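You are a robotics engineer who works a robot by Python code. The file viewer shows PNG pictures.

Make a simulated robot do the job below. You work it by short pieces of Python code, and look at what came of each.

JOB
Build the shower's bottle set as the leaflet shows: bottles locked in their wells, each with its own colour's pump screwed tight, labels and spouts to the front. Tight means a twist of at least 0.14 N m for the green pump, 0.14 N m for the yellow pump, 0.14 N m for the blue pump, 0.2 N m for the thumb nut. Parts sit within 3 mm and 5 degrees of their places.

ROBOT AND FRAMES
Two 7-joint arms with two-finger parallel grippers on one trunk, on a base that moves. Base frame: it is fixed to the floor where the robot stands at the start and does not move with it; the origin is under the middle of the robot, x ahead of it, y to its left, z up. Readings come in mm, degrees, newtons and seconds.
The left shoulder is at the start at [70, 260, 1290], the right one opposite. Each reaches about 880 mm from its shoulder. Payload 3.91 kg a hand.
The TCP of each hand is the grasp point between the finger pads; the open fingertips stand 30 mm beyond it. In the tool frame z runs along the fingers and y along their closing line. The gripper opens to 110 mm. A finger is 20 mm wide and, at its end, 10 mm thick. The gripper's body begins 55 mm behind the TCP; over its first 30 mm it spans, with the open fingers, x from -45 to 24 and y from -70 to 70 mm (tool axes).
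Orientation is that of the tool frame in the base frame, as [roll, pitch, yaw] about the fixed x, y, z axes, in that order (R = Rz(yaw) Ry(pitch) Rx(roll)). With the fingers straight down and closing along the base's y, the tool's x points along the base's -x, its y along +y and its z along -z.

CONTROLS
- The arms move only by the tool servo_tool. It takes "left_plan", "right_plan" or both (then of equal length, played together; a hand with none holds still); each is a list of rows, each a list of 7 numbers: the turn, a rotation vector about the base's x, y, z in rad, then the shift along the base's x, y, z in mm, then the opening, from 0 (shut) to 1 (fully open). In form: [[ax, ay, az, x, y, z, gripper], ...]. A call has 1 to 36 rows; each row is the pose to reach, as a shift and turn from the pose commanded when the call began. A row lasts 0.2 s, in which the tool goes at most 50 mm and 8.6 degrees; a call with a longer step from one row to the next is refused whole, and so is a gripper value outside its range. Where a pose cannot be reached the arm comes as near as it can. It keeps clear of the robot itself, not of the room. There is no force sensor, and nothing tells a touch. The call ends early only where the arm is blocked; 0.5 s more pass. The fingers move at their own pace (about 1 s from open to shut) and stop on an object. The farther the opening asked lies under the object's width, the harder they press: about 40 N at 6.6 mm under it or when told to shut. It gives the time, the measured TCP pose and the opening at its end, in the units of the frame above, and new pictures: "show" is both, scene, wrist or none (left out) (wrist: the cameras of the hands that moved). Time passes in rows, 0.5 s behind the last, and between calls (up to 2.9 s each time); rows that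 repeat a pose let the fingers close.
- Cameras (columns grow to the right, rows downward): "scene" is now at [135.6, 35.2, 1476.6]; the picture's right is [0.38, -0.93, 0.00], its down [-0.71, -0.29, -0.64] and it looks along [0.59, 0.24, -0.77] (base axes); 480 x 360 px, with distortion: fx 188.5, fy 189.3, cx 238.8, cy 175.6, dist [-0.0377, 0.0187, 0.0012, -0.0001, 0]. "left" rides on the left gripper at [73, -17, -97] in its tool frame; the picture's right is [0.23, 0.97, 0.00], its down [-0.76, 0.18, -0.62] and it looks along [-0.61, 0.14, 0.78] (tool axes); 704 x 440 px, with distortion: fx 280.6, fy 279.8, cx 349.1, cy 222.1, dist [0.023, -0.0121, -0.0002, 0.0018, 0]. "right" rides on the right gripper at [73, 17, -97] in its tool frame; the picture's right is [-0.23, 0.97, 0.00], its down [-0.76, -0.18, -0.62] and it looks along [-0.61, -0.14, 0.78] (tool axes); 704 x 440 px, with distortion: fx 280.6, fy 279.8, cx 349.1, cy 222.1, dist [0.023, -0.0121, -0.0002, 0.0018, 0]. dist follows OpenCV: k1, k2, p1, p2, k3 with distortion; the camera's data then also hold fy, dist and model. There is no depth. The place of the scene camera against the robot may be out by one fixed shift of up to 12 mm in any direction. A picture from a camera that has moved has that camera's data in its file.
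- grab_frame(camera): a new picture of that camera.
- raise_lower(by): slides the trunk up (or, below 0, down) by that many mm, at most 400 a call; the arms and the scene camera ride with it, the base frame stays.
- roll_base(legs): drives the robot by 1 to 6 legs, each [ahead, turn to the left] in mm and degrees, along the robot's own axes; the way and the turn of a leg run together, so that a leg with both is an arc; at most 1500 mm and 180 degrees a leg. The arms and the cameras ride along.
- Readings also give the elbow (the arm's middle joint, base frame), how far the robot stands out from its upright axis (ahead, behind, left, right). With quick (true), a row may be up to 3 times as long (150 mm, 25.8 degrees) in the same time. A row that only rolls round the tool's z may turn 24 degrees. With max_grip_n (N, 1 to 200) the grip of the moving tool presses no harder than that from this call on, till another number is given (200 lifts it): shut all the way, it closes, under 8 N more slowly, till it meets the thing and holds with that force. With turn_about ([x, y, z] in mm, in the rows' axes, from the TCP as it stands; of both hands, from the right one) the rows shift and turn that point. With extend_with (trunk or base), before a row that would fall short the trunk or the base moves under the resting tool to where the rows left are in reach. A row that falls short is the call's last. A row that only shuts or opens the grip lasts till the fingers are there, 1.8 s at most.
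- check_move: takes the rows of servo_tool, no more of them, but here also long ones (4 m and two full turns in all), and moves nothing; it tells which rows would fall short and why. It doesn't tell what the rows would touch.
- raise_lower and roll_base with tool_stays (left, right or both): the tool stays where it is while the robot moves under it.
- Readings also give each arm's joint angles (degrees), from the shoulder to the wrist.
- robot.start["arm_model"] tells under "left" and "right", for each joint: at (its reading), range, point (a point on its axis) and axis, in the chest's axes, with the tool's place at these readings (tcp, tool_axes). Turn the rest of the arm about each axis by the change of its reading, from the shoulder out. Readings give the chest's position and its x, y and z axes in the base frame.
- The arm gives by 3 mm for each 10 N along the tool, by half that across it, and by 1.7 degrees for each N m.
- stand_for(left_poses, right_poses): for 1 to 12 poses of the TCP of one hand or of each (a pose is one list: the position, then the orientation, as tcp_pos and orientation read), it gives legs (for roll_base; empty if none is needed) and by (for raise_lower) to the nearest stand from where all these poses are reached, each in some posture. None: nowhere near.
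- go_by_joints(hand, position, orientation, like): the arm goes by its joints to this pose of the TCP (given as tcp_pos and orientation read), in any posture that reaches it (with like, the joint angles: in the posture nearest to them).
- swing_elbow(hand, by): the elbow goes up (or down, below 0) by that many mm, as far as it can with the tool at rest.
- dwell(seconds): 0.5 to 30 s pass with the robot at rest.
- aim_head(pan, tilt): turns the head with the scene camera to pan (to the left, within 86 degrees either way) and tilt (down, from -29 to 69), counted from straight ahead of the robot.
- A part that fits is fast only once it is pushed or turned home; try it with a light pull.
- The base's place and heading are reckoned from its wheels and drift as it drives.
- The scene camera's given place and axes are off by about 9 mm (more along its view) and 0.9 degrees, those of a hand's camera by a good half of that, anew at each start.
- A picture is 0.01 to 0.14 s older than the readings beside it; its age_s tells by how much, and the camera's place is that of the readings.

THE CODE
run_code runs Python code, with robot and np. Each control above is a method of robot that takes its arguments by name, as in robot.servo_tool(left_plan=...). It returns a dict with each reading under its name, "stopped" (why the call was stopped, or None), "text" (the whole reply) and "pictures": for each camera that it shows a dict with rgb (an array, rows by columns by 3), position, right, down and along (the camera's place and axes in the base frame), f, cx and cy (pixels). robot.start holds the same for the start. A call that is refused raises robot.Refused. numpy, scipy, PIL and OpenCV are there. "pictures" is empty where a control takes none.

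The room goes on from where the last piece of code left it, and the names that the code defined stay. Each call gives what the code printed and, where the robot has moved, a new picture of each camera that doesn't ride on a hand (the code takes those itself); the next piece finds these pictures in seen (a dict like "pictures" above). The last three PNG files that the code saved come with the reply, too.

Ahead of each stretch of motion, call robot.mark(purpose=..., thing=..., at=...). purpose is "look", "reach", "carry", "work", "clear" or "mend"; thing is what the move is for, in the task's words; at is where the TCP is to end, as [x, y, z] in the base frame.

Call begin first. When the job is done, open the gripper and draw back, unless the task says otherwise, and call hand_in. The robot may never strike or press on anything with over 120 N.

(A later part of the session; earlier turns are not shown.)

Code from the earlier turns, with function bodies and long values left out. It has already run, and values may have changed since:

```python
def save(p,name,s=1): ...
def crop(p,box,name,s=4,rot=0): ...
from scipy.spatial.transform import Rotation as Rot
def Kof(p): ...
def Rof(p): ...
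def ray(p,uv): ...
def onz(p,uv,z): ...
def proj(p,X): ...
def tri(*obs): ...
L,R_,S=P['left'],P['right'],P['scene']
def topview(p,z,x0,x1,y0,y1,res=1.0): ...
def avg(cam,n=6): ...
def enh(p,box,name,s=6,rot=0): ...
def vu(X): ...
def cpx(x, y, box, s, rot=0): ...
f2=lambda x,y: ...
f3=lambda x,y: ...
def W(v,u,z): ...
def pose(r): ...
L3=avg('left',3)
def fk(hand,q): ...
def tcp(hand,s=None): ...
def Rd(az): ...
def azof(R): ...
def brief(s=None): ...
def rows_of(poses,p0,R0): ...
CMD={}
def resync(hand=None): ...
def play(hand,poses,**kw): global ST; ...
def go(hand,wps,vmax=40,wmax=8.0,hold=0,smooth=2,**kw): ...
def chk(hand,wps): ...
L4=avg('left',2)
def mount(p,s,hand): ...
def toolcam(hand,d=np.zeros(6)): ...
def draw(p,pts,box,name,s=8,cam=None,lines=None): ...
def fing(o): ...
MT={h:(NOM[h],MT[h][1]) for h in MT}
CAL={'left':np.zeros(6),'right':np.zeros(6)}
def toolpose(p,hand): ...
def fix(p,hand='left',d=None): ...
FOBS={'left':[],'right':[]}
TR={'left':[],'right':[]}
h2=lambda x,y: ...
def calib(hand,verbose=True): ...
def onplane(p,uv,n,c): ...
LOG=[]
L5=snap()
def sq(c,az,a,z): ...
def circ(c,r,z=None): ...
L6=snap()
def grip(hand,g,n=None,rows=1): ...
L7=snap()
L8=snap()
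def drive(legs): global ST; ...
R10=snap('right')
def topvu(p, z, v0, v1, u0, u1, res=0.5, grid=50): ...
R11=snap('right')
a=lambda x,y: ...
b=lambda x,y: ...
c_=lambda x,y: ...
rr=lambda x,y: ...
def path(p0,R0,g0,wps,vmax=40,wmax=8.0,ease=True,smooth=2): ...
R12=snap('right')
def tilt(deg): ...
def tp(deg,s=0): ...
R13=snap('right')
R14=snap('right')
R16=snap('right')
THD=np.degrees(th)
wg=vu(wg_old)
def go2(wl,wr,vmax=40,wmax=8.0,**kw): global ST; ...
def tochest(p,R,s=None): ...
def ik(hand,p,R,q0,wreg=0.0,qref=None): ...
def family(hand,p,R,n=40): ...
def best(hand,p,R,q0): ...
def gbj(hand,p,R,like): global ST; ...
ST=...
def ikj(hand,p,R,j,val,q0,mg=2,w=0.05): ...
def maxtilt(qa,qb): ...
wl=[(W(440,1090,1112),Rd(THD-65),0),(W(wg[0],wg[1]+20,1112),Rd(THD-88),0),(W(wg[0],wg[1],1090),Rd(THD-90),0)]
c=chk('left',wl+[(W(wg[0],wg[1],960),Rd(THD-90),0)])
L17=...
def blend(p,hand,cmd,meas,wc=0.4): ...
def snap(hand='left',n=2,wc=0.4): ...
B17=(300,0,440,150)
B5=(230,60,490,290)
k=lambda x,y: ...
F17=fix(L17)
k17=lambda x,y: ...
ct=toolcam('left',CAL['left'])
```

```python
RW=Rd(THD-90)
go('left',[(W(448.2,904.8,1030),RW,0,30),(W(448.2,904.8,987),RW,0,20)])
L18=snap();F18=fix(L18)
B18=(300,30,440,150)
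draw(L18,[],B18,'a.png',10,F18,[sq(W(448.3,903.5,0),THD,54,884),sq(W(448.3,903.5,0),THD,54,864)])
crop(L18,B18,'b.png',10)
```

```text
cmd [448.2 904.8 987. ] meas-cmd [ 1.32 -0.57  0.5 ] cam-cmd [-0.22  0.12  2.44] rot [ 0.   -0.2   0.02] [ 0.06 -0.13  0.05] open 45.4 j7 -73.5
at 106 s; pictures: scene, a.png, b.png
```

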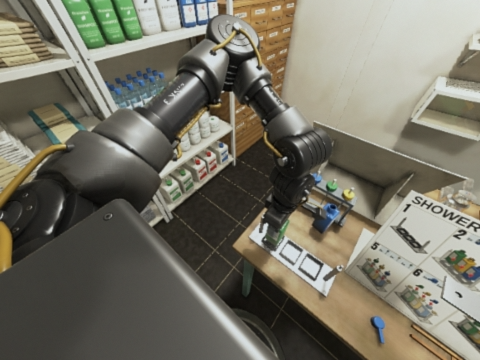

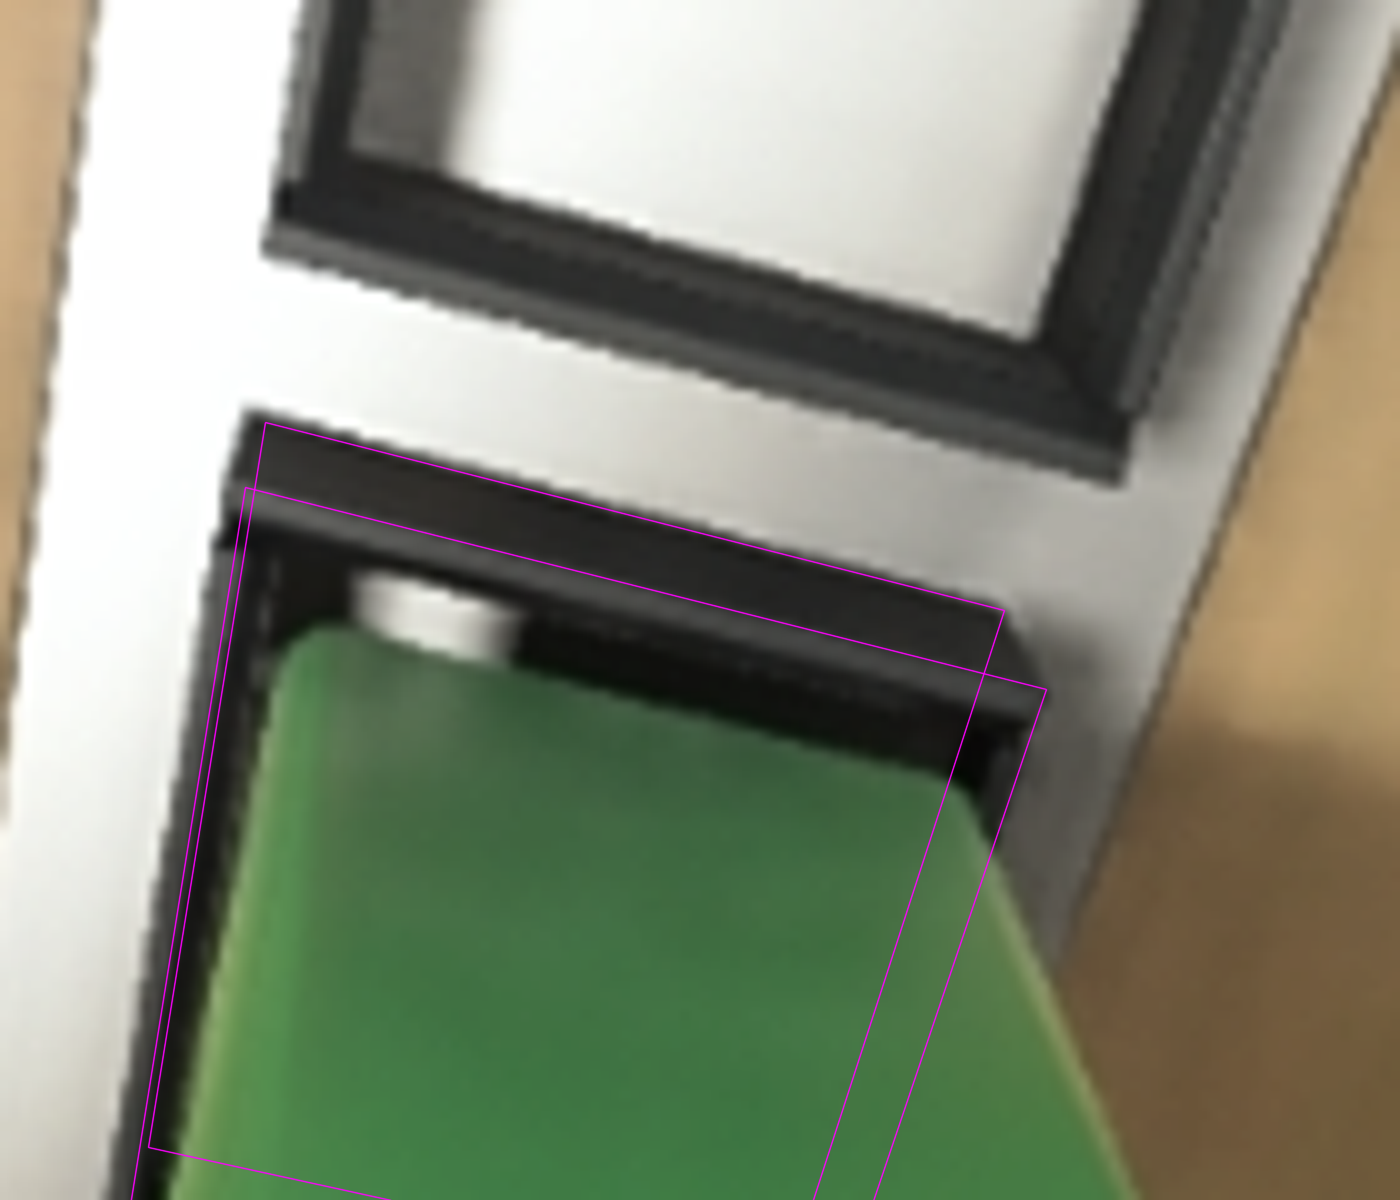

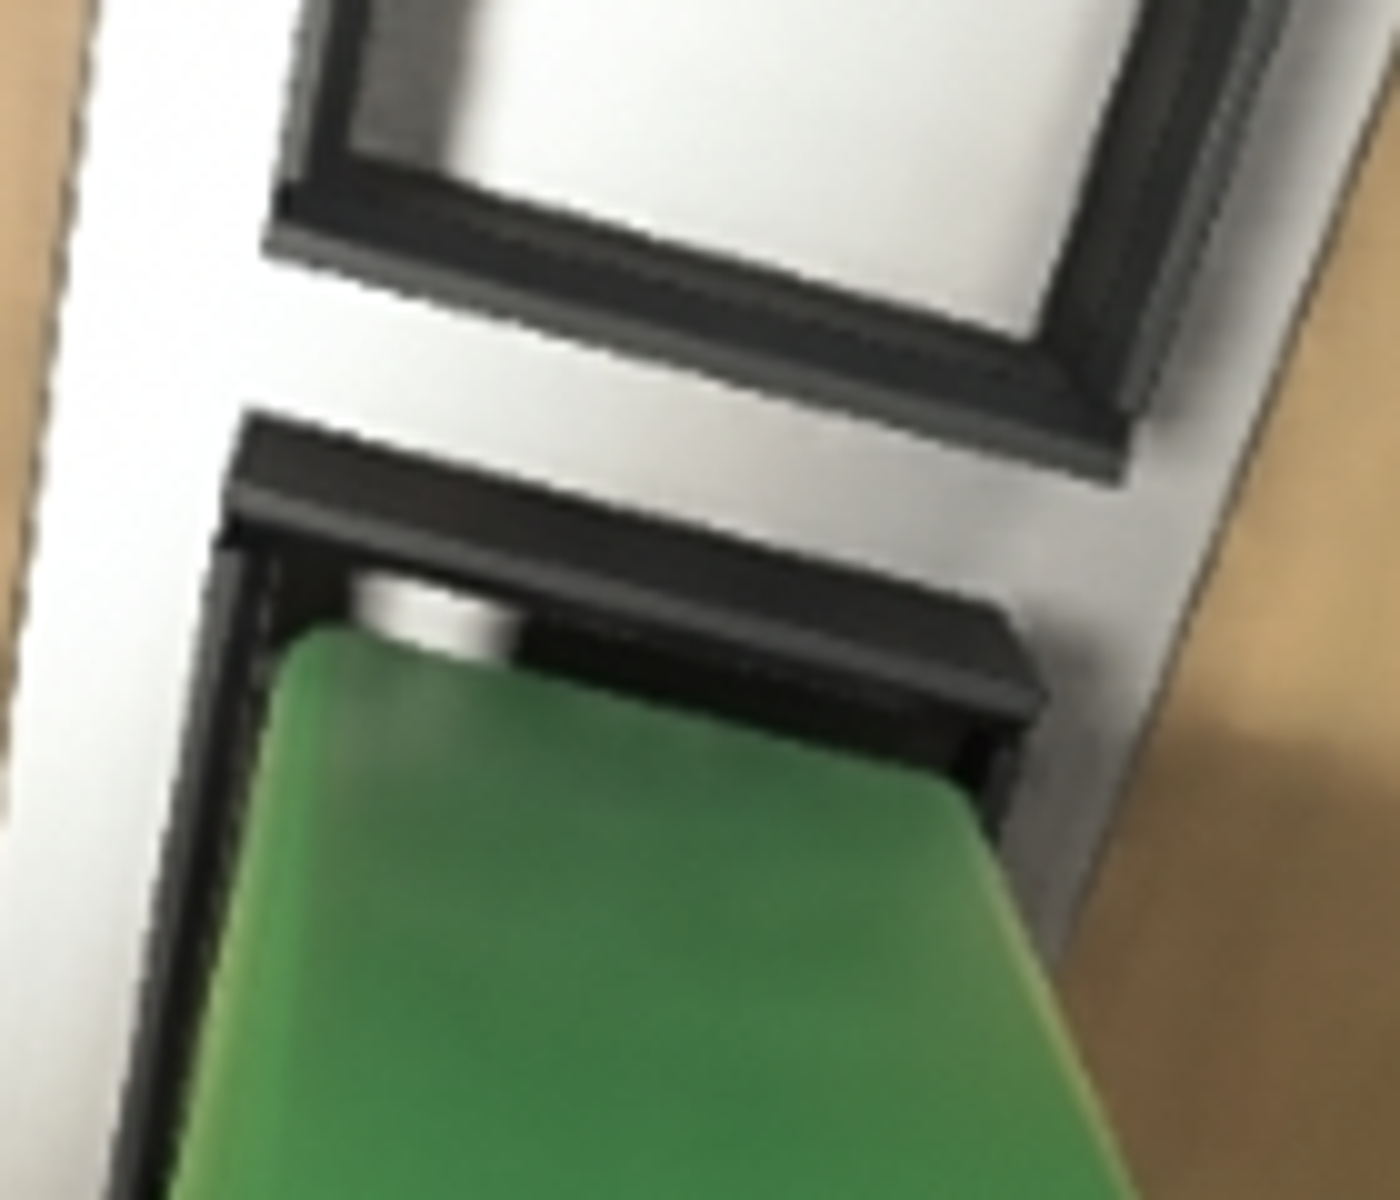

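```python
robot.mark(purpose='carry',thing='green bottle',at=list(W(448.5,904.8,956)))
go('left',[(W(448.5,904.8,965),RW,0,8),(W(448.5,904.8,955),RW,0,4)])
L19=snap();crop(L19,(270,30,490,290),'a.png',5);print(ST['chest position'])
```

```text
cmd [448.5 904.8 955. ] meas-cmd [ 0.03 -1.13  2.5 ] cam-cmd [0.21 0.8  3.32] rot [ 0.   -0.2   0.02] [ 0.1  -0.04 -0.01] open 45.4 j7 -75.7
[-63.3, 768.3, 1290.3]
at 107 s; pictures: scene, a.png
```

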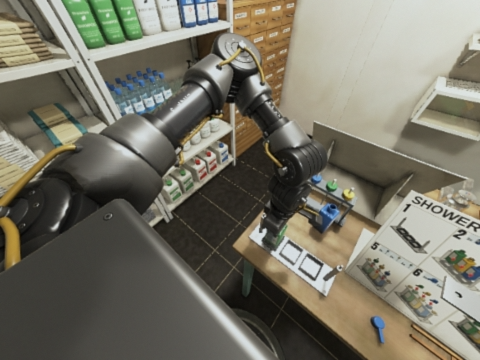

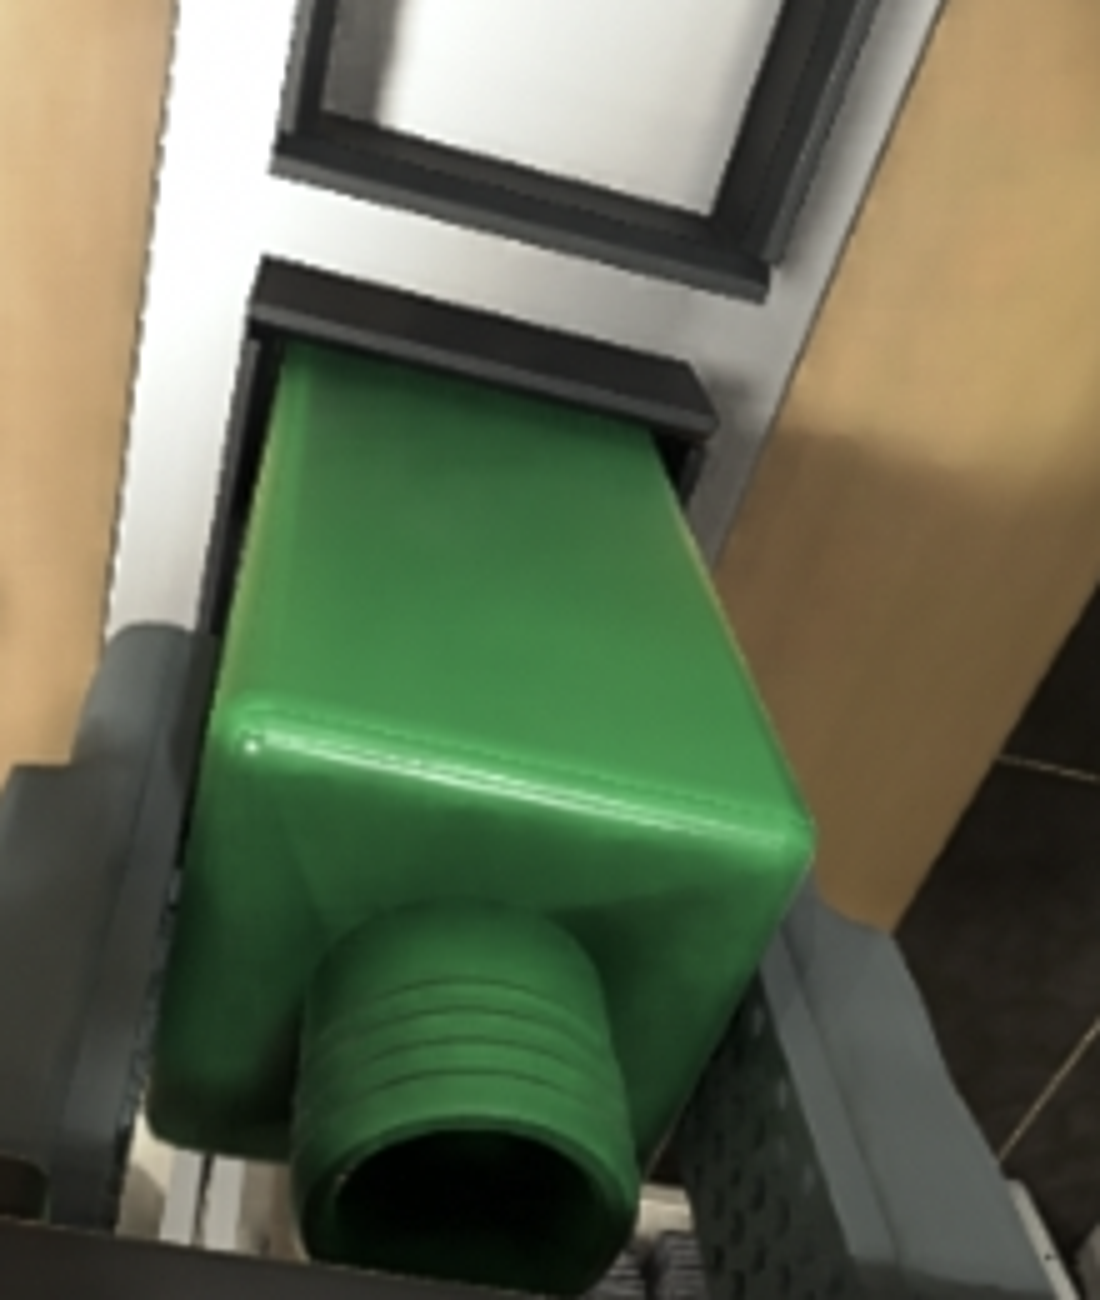

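```python
F17=fix(L17);ky=lambda x,y:cpx(x,y,(130,30,280,165),8)
cs=np.array([vu(onz(F17,ky(*q),957)) for q in [(350,318),(828,628),(665,978),(218,715)]]);print(cs,cs.mean(0))
print(vu(onz(F17,ky(405,765),982)),[vu(onz(F17,ky(*q),860)) for q in [(745,155),(1068,385)]])
e1=(cs[1]-cs[0])+(cs[2]-cs[3]);azl=np.degrees(np.arctan2(e1[1],e1[0]));print('label az',azl)
yc=cs.mean(0)[:2]
robot.mark(purpose='clear',thing='green bottle',at=list(W(448.5,904.8,1035)))
play('left',[(W(448.5,904.8,956.5),RW,.62)])
robot.mark(purpose='reach',thing='yellow bottle',at=list(W(*yc,953)))
RY=Rd(THD+azl+90)
go('left',[(W(448.5,904.8,1030),RW,.62,30),(W(470,910,1042),Rd(THD-95),.62,30),(W(*yc,1030),RY,.62,35)])
L20=snap();F20=fix(L20);Y=W(*yc,0)
draw(L20,[],B5,'a.png',5,F20,[sq(Y,THD+azl,46,957),sq(Y,THD+azl,46,860),circ(Y,12,982)])
```

```text
[[585.89 908.96 957.  ]
 [545.04 926.89 957.  ]
 [563.09 968.47 957.  ]
 [604.17 949.41 957.  ]] [574.55 938.43 957.  ]
[574.3  938.28 982.  ] [array([584.17, 908.45, 860.  ]), array([544.59, 925.41, 860.  ])]
label az 155.70764510516926
cmd [ 574.55  938.43 1030.  ] meas-cmd [-0.16 -0.35  0.3 ] cam-cmd [-0.67  1.13  0.41] rot [0.13 0.05 0.01] [ 0.3  -0.08  0.03] open 67.6 j7 -123.1
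at 111 s; pictures: scene, a.png
```

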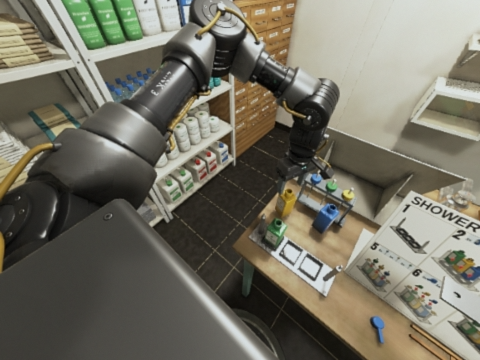

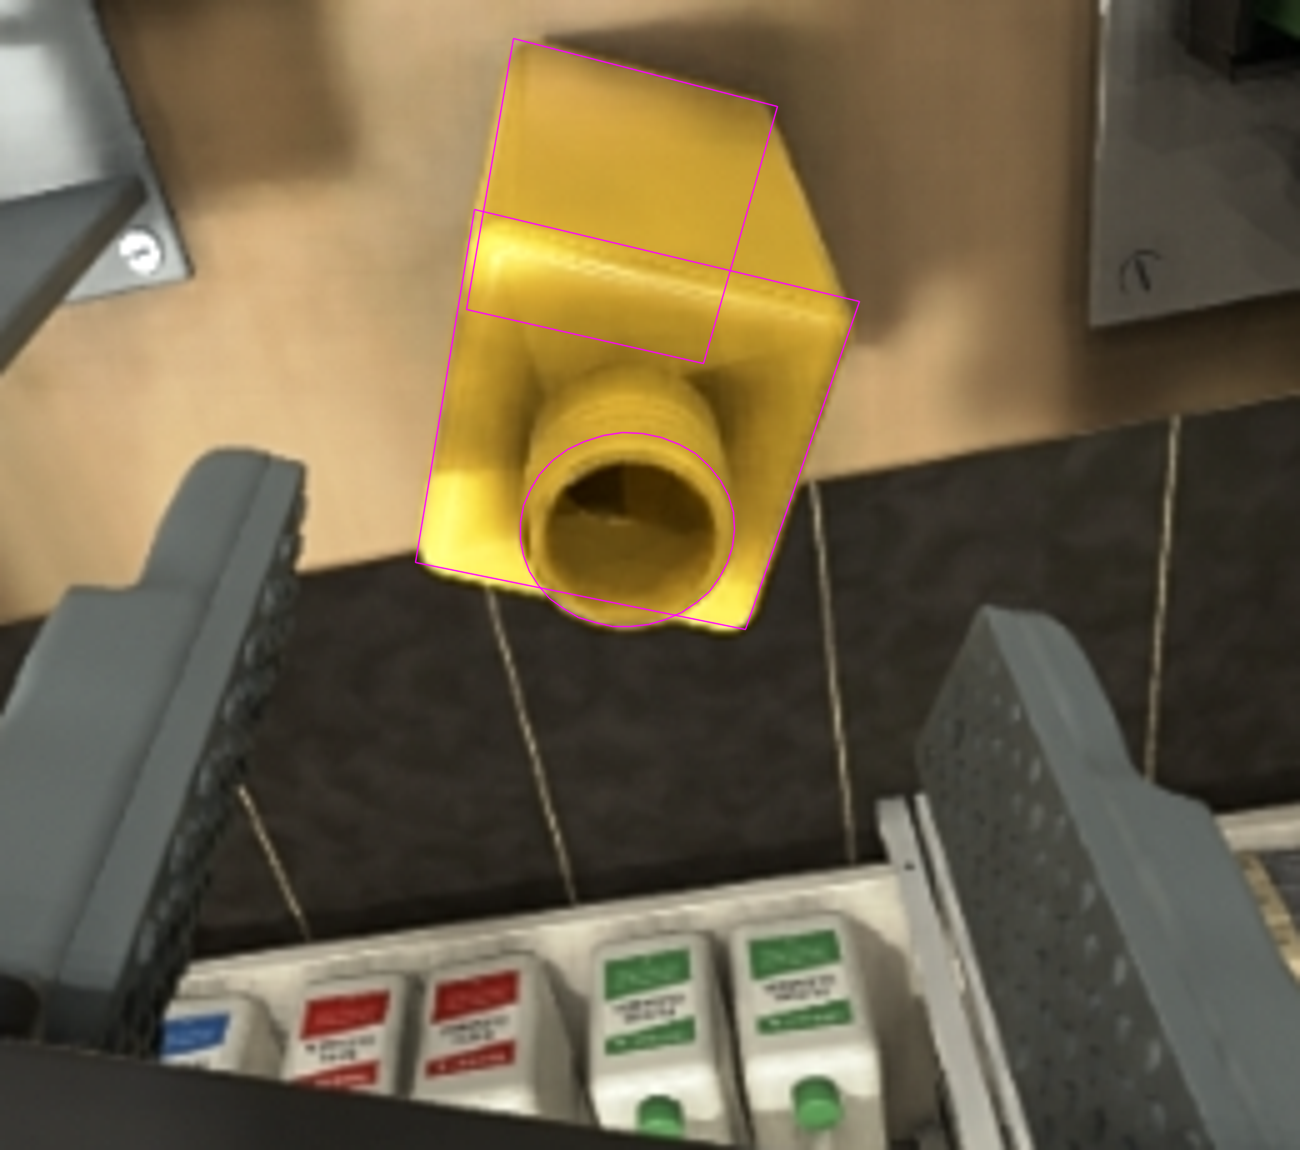

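```python
yc2=yc+np.array([0.3,0.6])
go('left',[(W(*yc2,953),RY,.62,28)])
grip('left',0,25);print(ST['left_opening'])
assert 43<ST['left_opening']<48
robot.mark(purpose='carry',thing='yellow bottle',at=list(W(448.5,837,957)))
go('left',[(W(*yc2,1000),RY,0,20),(W(532,875,1008),RW,0,25),(W(497,839,1005),RW,0,25),(W(448.5,837,1000),RW,0,20),(W(448.5,837,987),RW,0,10)])
L21=snap();F21=fix(L21)
draw(L21,[],B18,'a.png',10,F21,[sq(W(448.5,835.7,0),THD,54,884),sq(W(448.5,835.7,0),THD,54,865)])
```

```text
45.9
cmd [448.5 837.  987. ] meas-cmd [ 1.56 -0.47 -0.7 ] cam-cmd [-0.06  0.34  0.99] rot [ 0.1   0.2  -0.18] [ 0.29  0.06 -0.09] open 45.8 j7 -69.6
at 116 s; pictures: scene, a.png
```

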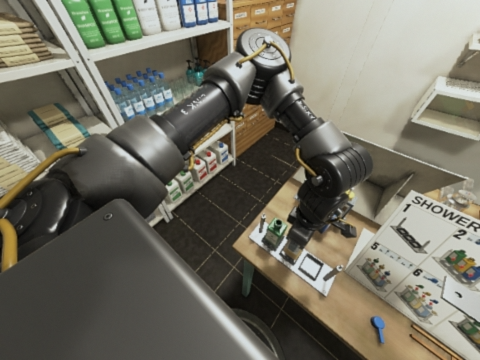

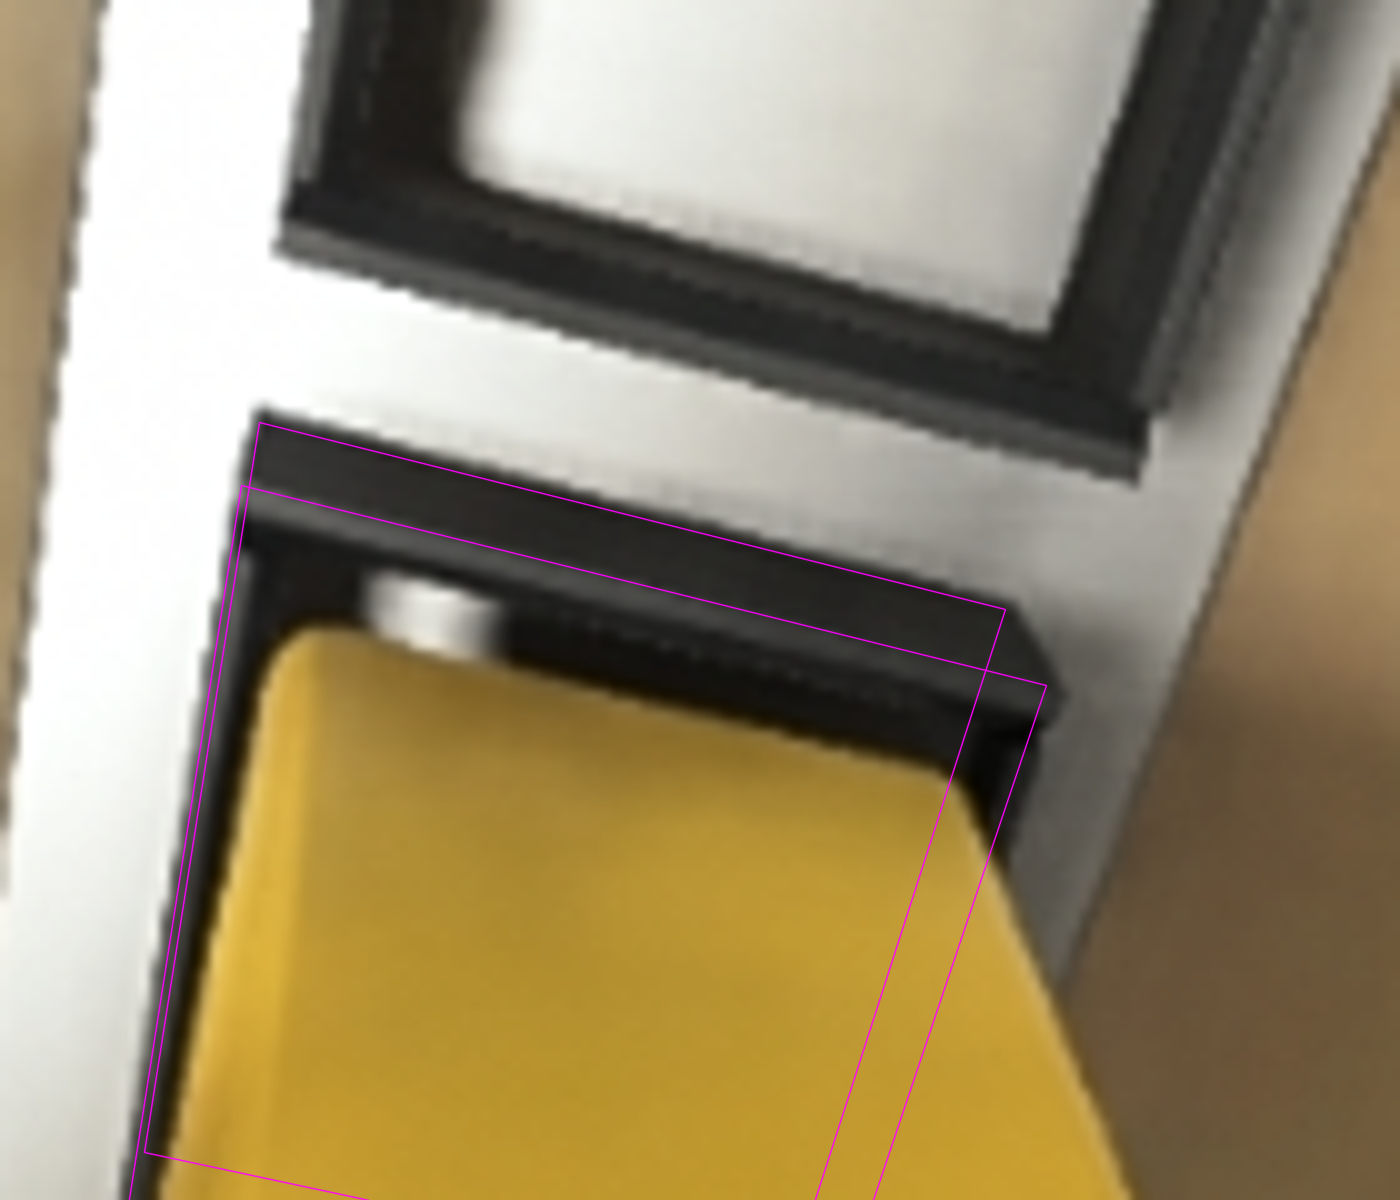

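```python
go('left',[(W(447.1,837,981),RW,0,6),(W(447.1,837,965),RW,0,8),(W(447.1,837,956),RW,0,4)])
L22=snap();save(L22,'a.png',2)
S22=avg('scene',3);crop(S22,(240,160,400,310),'b.png',8)
```

```text
cmd [447.1 837.  956. ] meas-cmd [1.43 0.86 3.6 ] cam-cmd [0.23 0.59 3.07] rot [ 0.3  -0.1  -0.18] [ 0.48 -0.13 -0.17] open 45.8 j7 -70.7
at 118 s; pictures: scene, a.png, b.png
```

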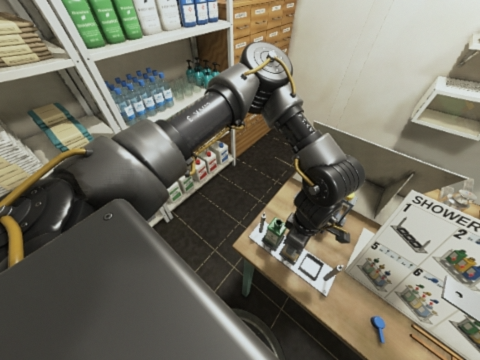

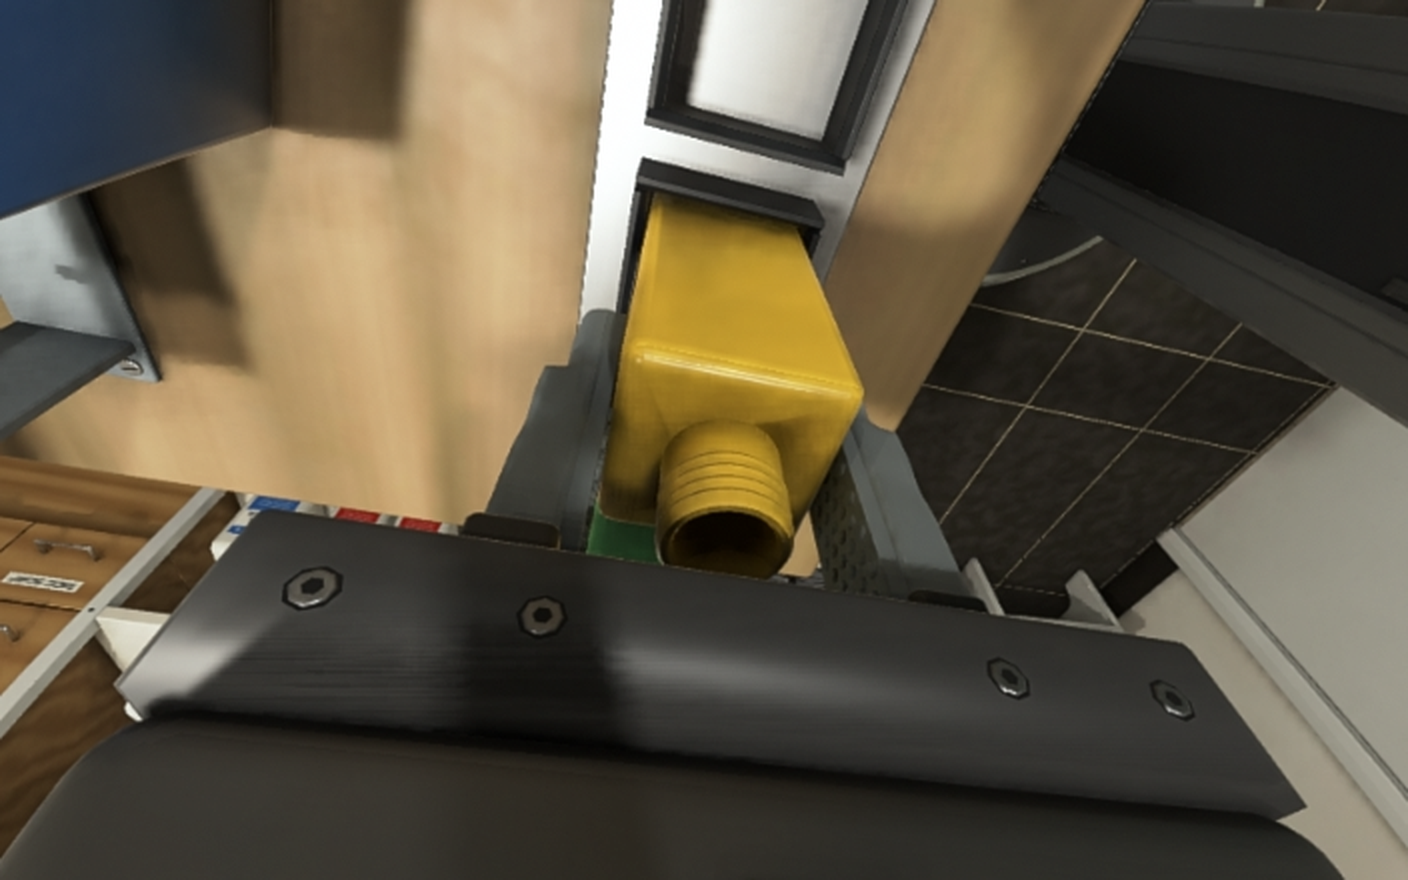

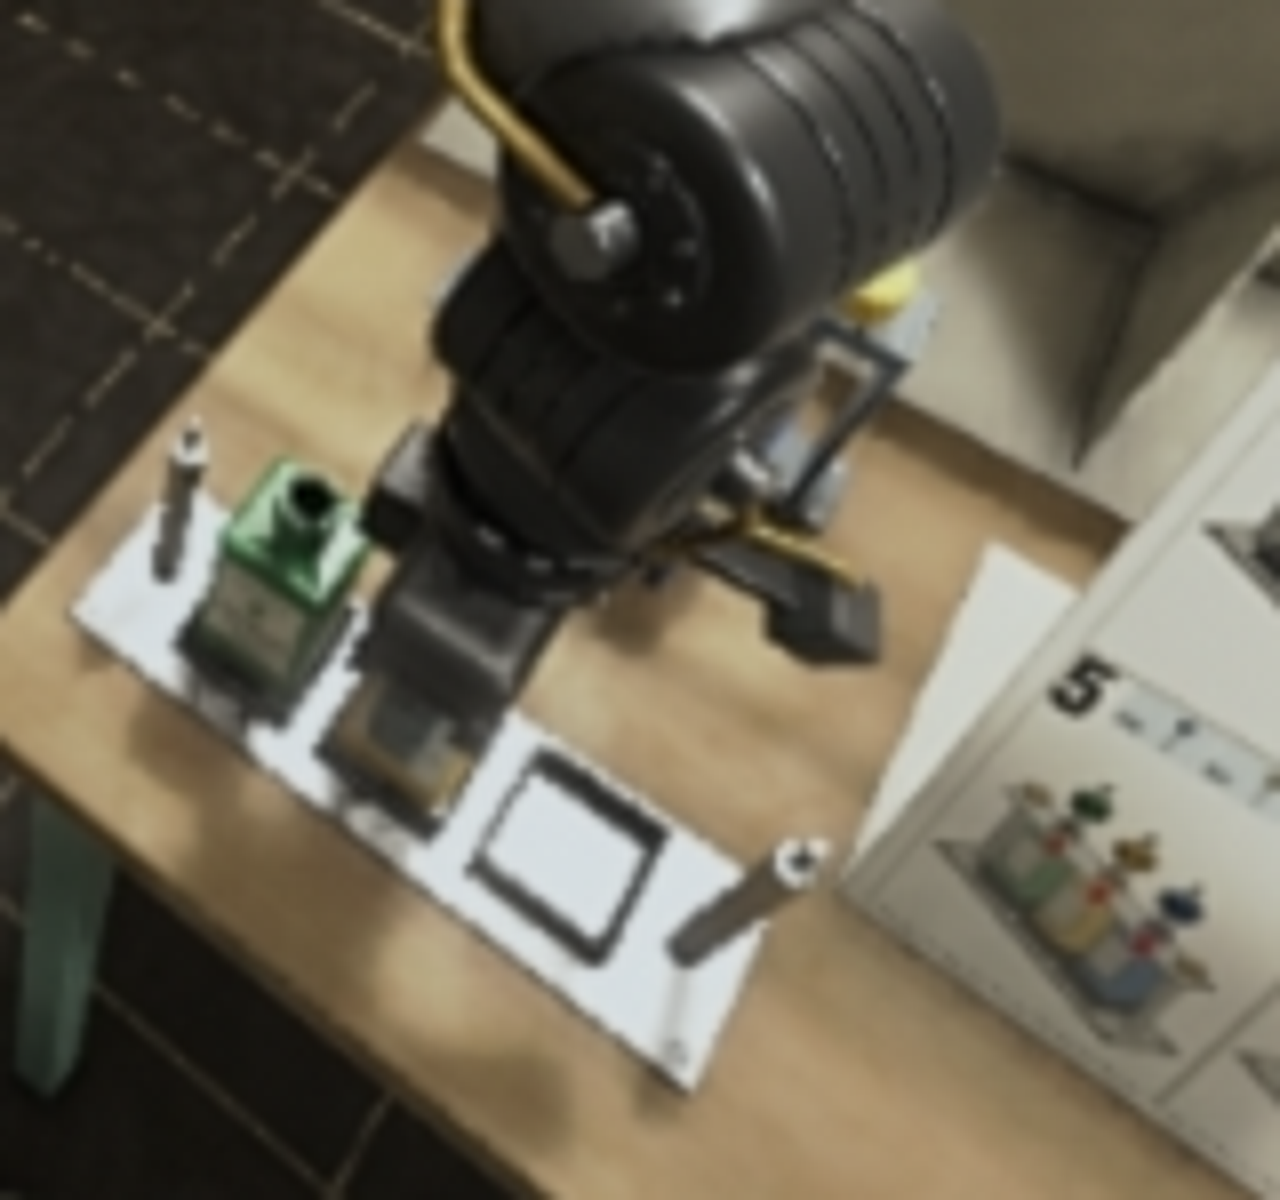

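```python
save(L20,'a.png',2)
# start view, tied to the present frame by the base plate
th0=np.arctan2(496.5-167.1,977.2+535.8);V0=np.array([np.cos(th0),np.sin(th0)]);U0=np.array([-np.sin(th0),np.cos(th0)])
vu0=lambda X:np.array([X[:2]@V0,X[:2]@U0,X[2]])
F0=fix(L);f0=lambda x,y:cpx(x,y,(460,0,704,280),5,180)
pc=np.array([vu0(onz(F0,f0(*q),865)) for q in [(215,932),(1141,945),(1047,1283),(14,1252)]]);print(pc)
off=np.array([448.3,835.7,0])-pc.mean(0)*[1,1,0]
print('blue neck',vu0(onz(F0,f0(738,398),982))+off,'yellow neck',vu0(onz(F0,f0(180,485),982))+off)
print('blue corners',[vu0(onz(F0,f0(*q),957))+off for q in [(898,395),(805,520),(668,492)]])
for n,q in dict(blue=(462,118),green=(652,122),yellow=(840,125)).items():
    print(n,[vu0(onz(F0,f0(*q),z))+off for z in (1010,1020,1030,1040)])
print('rack top front',[vu0(onz(F0,f0(432,265),z))+off for z in (970,980,990)],'foot',vu0(onz(F0,f0(1125,482),862))+off,vu0(onz(F0,f0(650,465),863))+off)
print('stud',[vu0(onz(F0,f0(770,1003),z))+off for z in (975,985,995)],'post top',[vu0(onz(F0,f0(817,1018),z))+off for z in (960,970)])
print('rack screw now',vu(onz(fix(L20),k(140,252),863)))
```

```text
[[514.51 891.14 865.  ]
 [513.79 613.97 865.  ]
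 [431.81 613.77 865.  ]
 [432.6  891.45 865.  ]]
blue neck [605.13 805.16 982.  ] yellow neck [574.94 942.69 982.  ]
blue corners [array([623.52, 779.44, 957.  ]), array([579.88, 788.34, 957.  ]), array([588.74, 831.93, 957.  ])]
blue [array([ 688.77,  912.83, 1010.  ]), array([ 678.71,  899.6 , 1020.  ]), array([ 668.66,  886.37, 1030.  ]), array([ 658.6 ,  873.14, 1040.  ])]
green [array([ 687.8 ,  854.33, 1010.  ]), array([ 677.77,  843.01, 1020.  ]), array([ 667.74,  831.68, 1030.  ]), array([ 657.71,  820.36, 1040.  ])]
yellow [array([ 687.3 ,  796.98, 1010.  ]), array([ 677.29,  787.52, 1020.  ]), array([ 667.28,  778.07, 1030.  ]), array([ 657.27,  768.62, 1040.  ])]
rack top front [array([662.96, 935.99, 970.  ]), array([654.81, 923.62, 980.  ]), array([646.66, 911.25, 990.  ])] foot [649.56 752.13 862.  ] [654.69 929.3  863.  ]
stud [array([450.07, 728.28, 975.  ]), array([448.03, 721.81, 985.  ]), array([445.99, 715.33, 995.  ])] post top [array([450.12, 725.92, 960.  ]), array([448.16, 719.78, 970.  ])]
rack screw now [659.46 927.7  863.  ]
at 118 s; pictures: a.png
```

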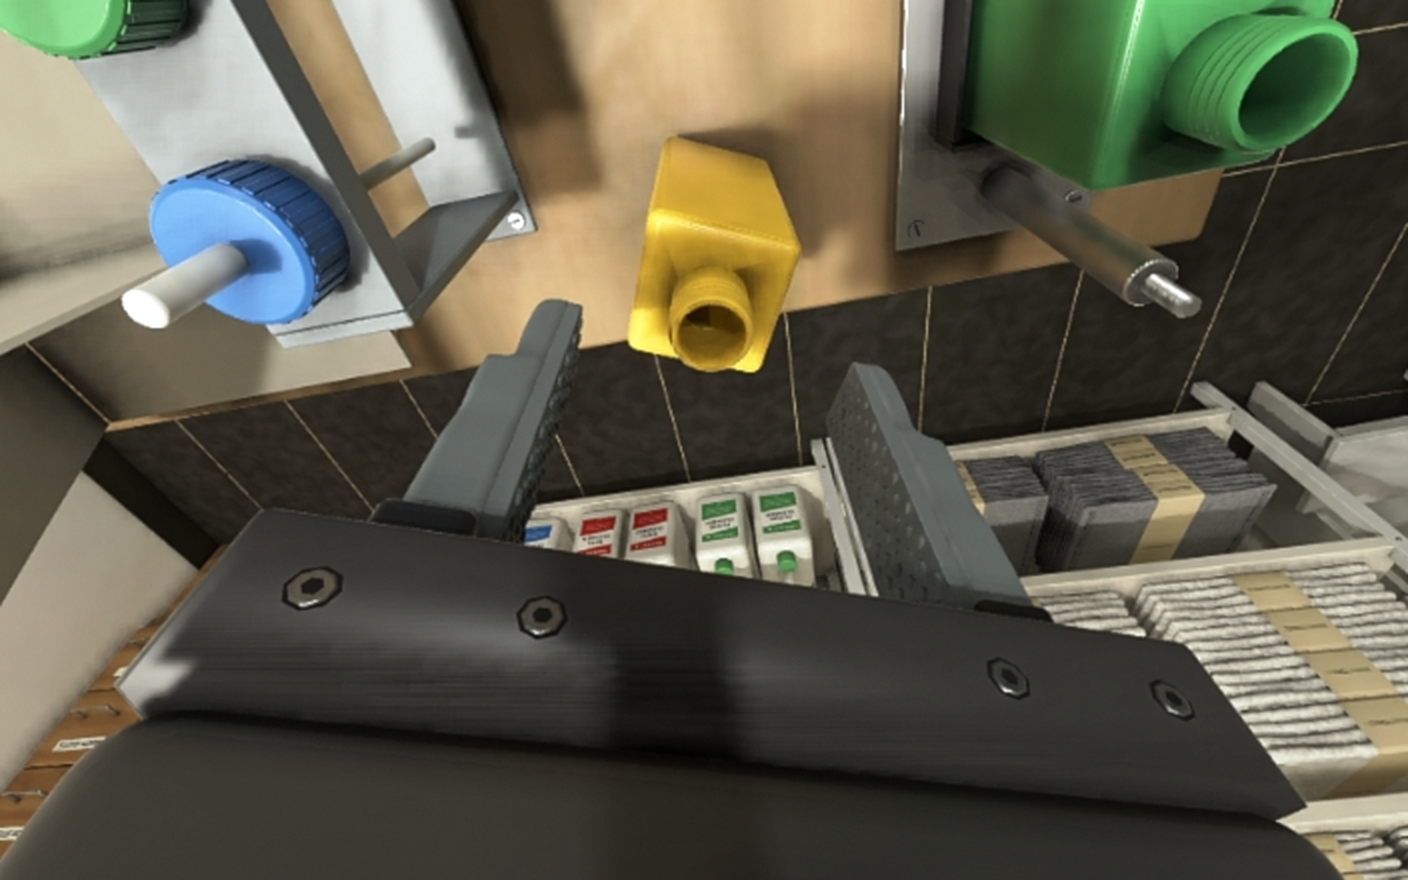

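```python
F20=fix(L20);print([vu(onz(F20,h2(146,308),z)) for z in (1015,1025,1035)])
robot.mark(purpose='clear',thing='yellow bottle',at=list(W(447.1,837,1035)))
play('left',[(W(447.1,837,958),RW,.62)])
bc=np.array([605,803.5]);RB=Rd(THD-11.5)
robot.mark(purpose='reach',thing='blue bottle',at=list(W(*bc,972)))
go('left',[(W(447.1,837,1030),RW,.62,30),(W(475,830,1045),Rd(THD-78),.62,30),(W(*bc,1035),RB,.62,35)])
L23=snap();F23=fix(L23);Y=W(*bc,0)
draw(L23,[],B5,'a.png',5,F23,[sq(Y,THD-11.5,46,957),sq(Y,THD-11.5,46,860),circ(Y,12,982)]);save(L23,'b.png',2)
```

```text
[array([ 685.54,  892.89, 1015.  ]), array([ 674.35,  890.32, 1025.  ]), array([ 663.17,  887.76, 1035.  ])]
cmd [ 605.   803.5 1035. ] meas-cmd [-0.63 -0.83 -0.6 ] cam-cmd [-0.68 -0.02  0.77] rot [0.   0.51 0.12] [0.11 0.51 0.12] open 67.4 j7 -20.8
at 122 s; pictures: scene, a.png, b.png
```

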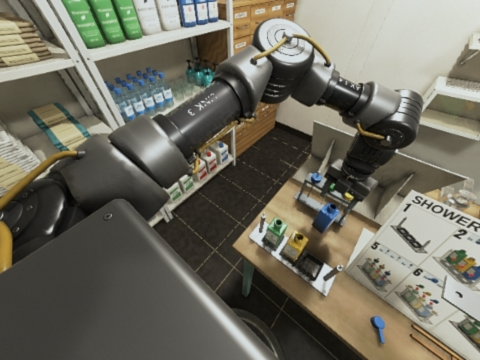

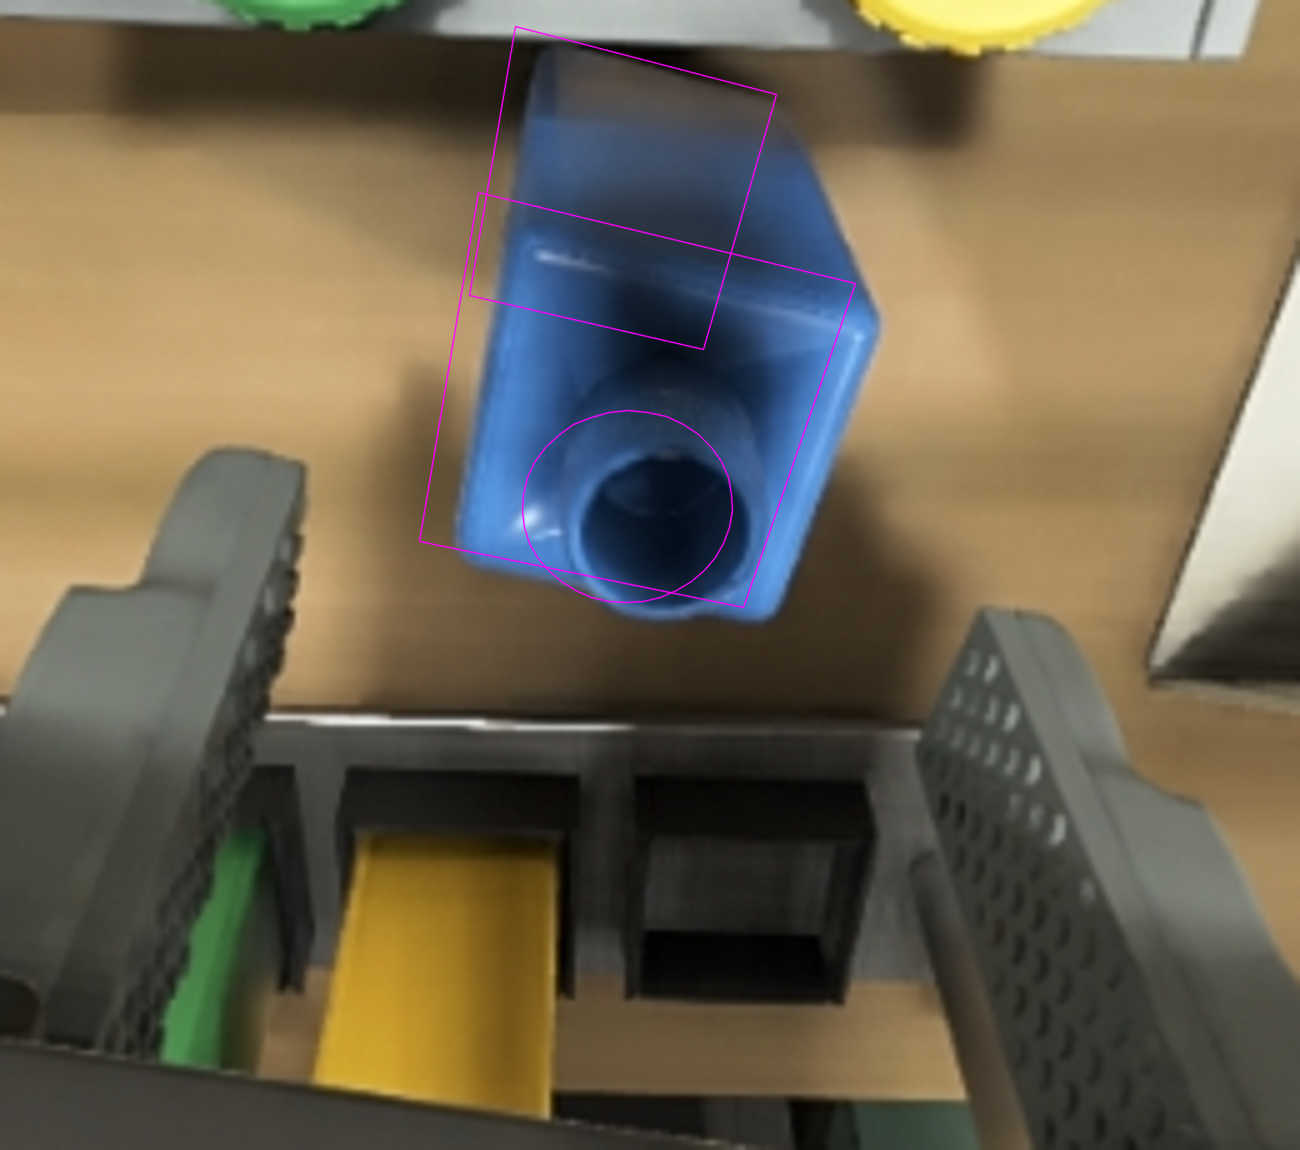

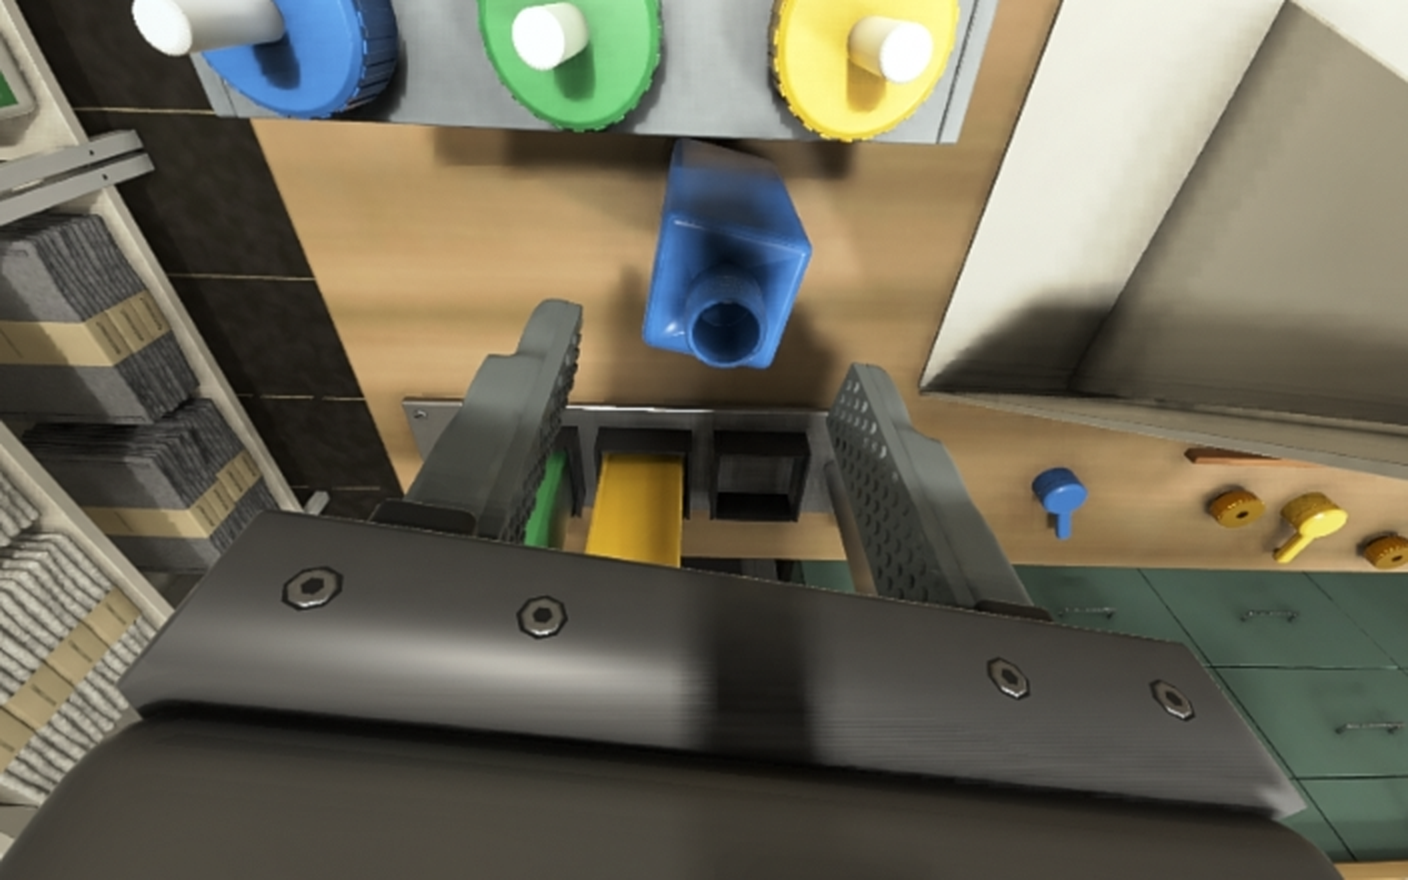

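```python
X,er=tri((F20,h2(146,308)),(F23,h2(162,22)));print('blue stem top',vu(X),er)
STEM={n:vu(onz(F23,h2(*q),X[2])) for n,q in dict(blue=(162,22),green=(540,37),yellow=(904,52)).items()};print(STEM)
cs=np.array([vu(onz(F23,k(*q),957)) for q in [(512,225),(885,310),(772,628),(452,557)]]);print(cs,cs.mean(0))
bn=vu(onz(F23,k(665,535),982));print(bn)
bc=(bn[:2]+cs.mean(0)[:2])/2+[0.5,0.3]
assert X[2]<1032
RB2=Rot.from_rotvec(-np.radians(0.4)*W(0,1,0)).as_matrix()@RB
go('left',[(W(*bc,1012),RB2,.62,20),(W(*bc,970),RB2,.62,20)])
grip('left',0,30);print(ST['left_opening'])
assert 43<ST['left_opening']<48
robot.mark(purpose='carry',thing='blue bottle',at=list(W(447.5,769,975)))
go('left',[(W(*bc,1020),RB2,0,20),(W(560,790,1030),Rd(THD-45),0,25),(W(520,772,1026),RW,0,25),(W(447.5,769,1017),RW,0,20),(W(447.5,769,1004),RW,0,10)])
L24=snap();F24=fix(L24)
draw(L24,[],B18,'a.png',10,F24,[sq(W(448.3,767.7,0),THD,54,884),sq(W(448.3,767.7,0),THD,54,865)]);save(L24,'b.png',2)
```

```text
blue stem top [ 673.48  889.35 1024.83] [1.1, 1.1]
{'blue': array([ 673.16,  888.03, 1024.83]), 'green': array([ 672.75,  832.55, 1024.83]), 'yellow': array([ 672.35,  777.99, 1024.83])}
[[628.61 817.55 957.  ]
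 [619.87 772.31 957.  ]
 [574.59 781.14 957.  ]
 [584.71 826.2  957.  ]] [601.95 799.3  957.  ]
[602.03 798.94 982.  ]
45.4
cmd [ 447.5  769.  1004. ] meas-cmd [-0.34  1.95 -1.  ] cam-cmd [-0.69  0.43  1.01] rot [ 0.1  -0.2   0.12] [ 0.2  -0.15  0.14] open 45.4 j7 -64.7
at 129 s; pictures: scene, a.png, b.png
```

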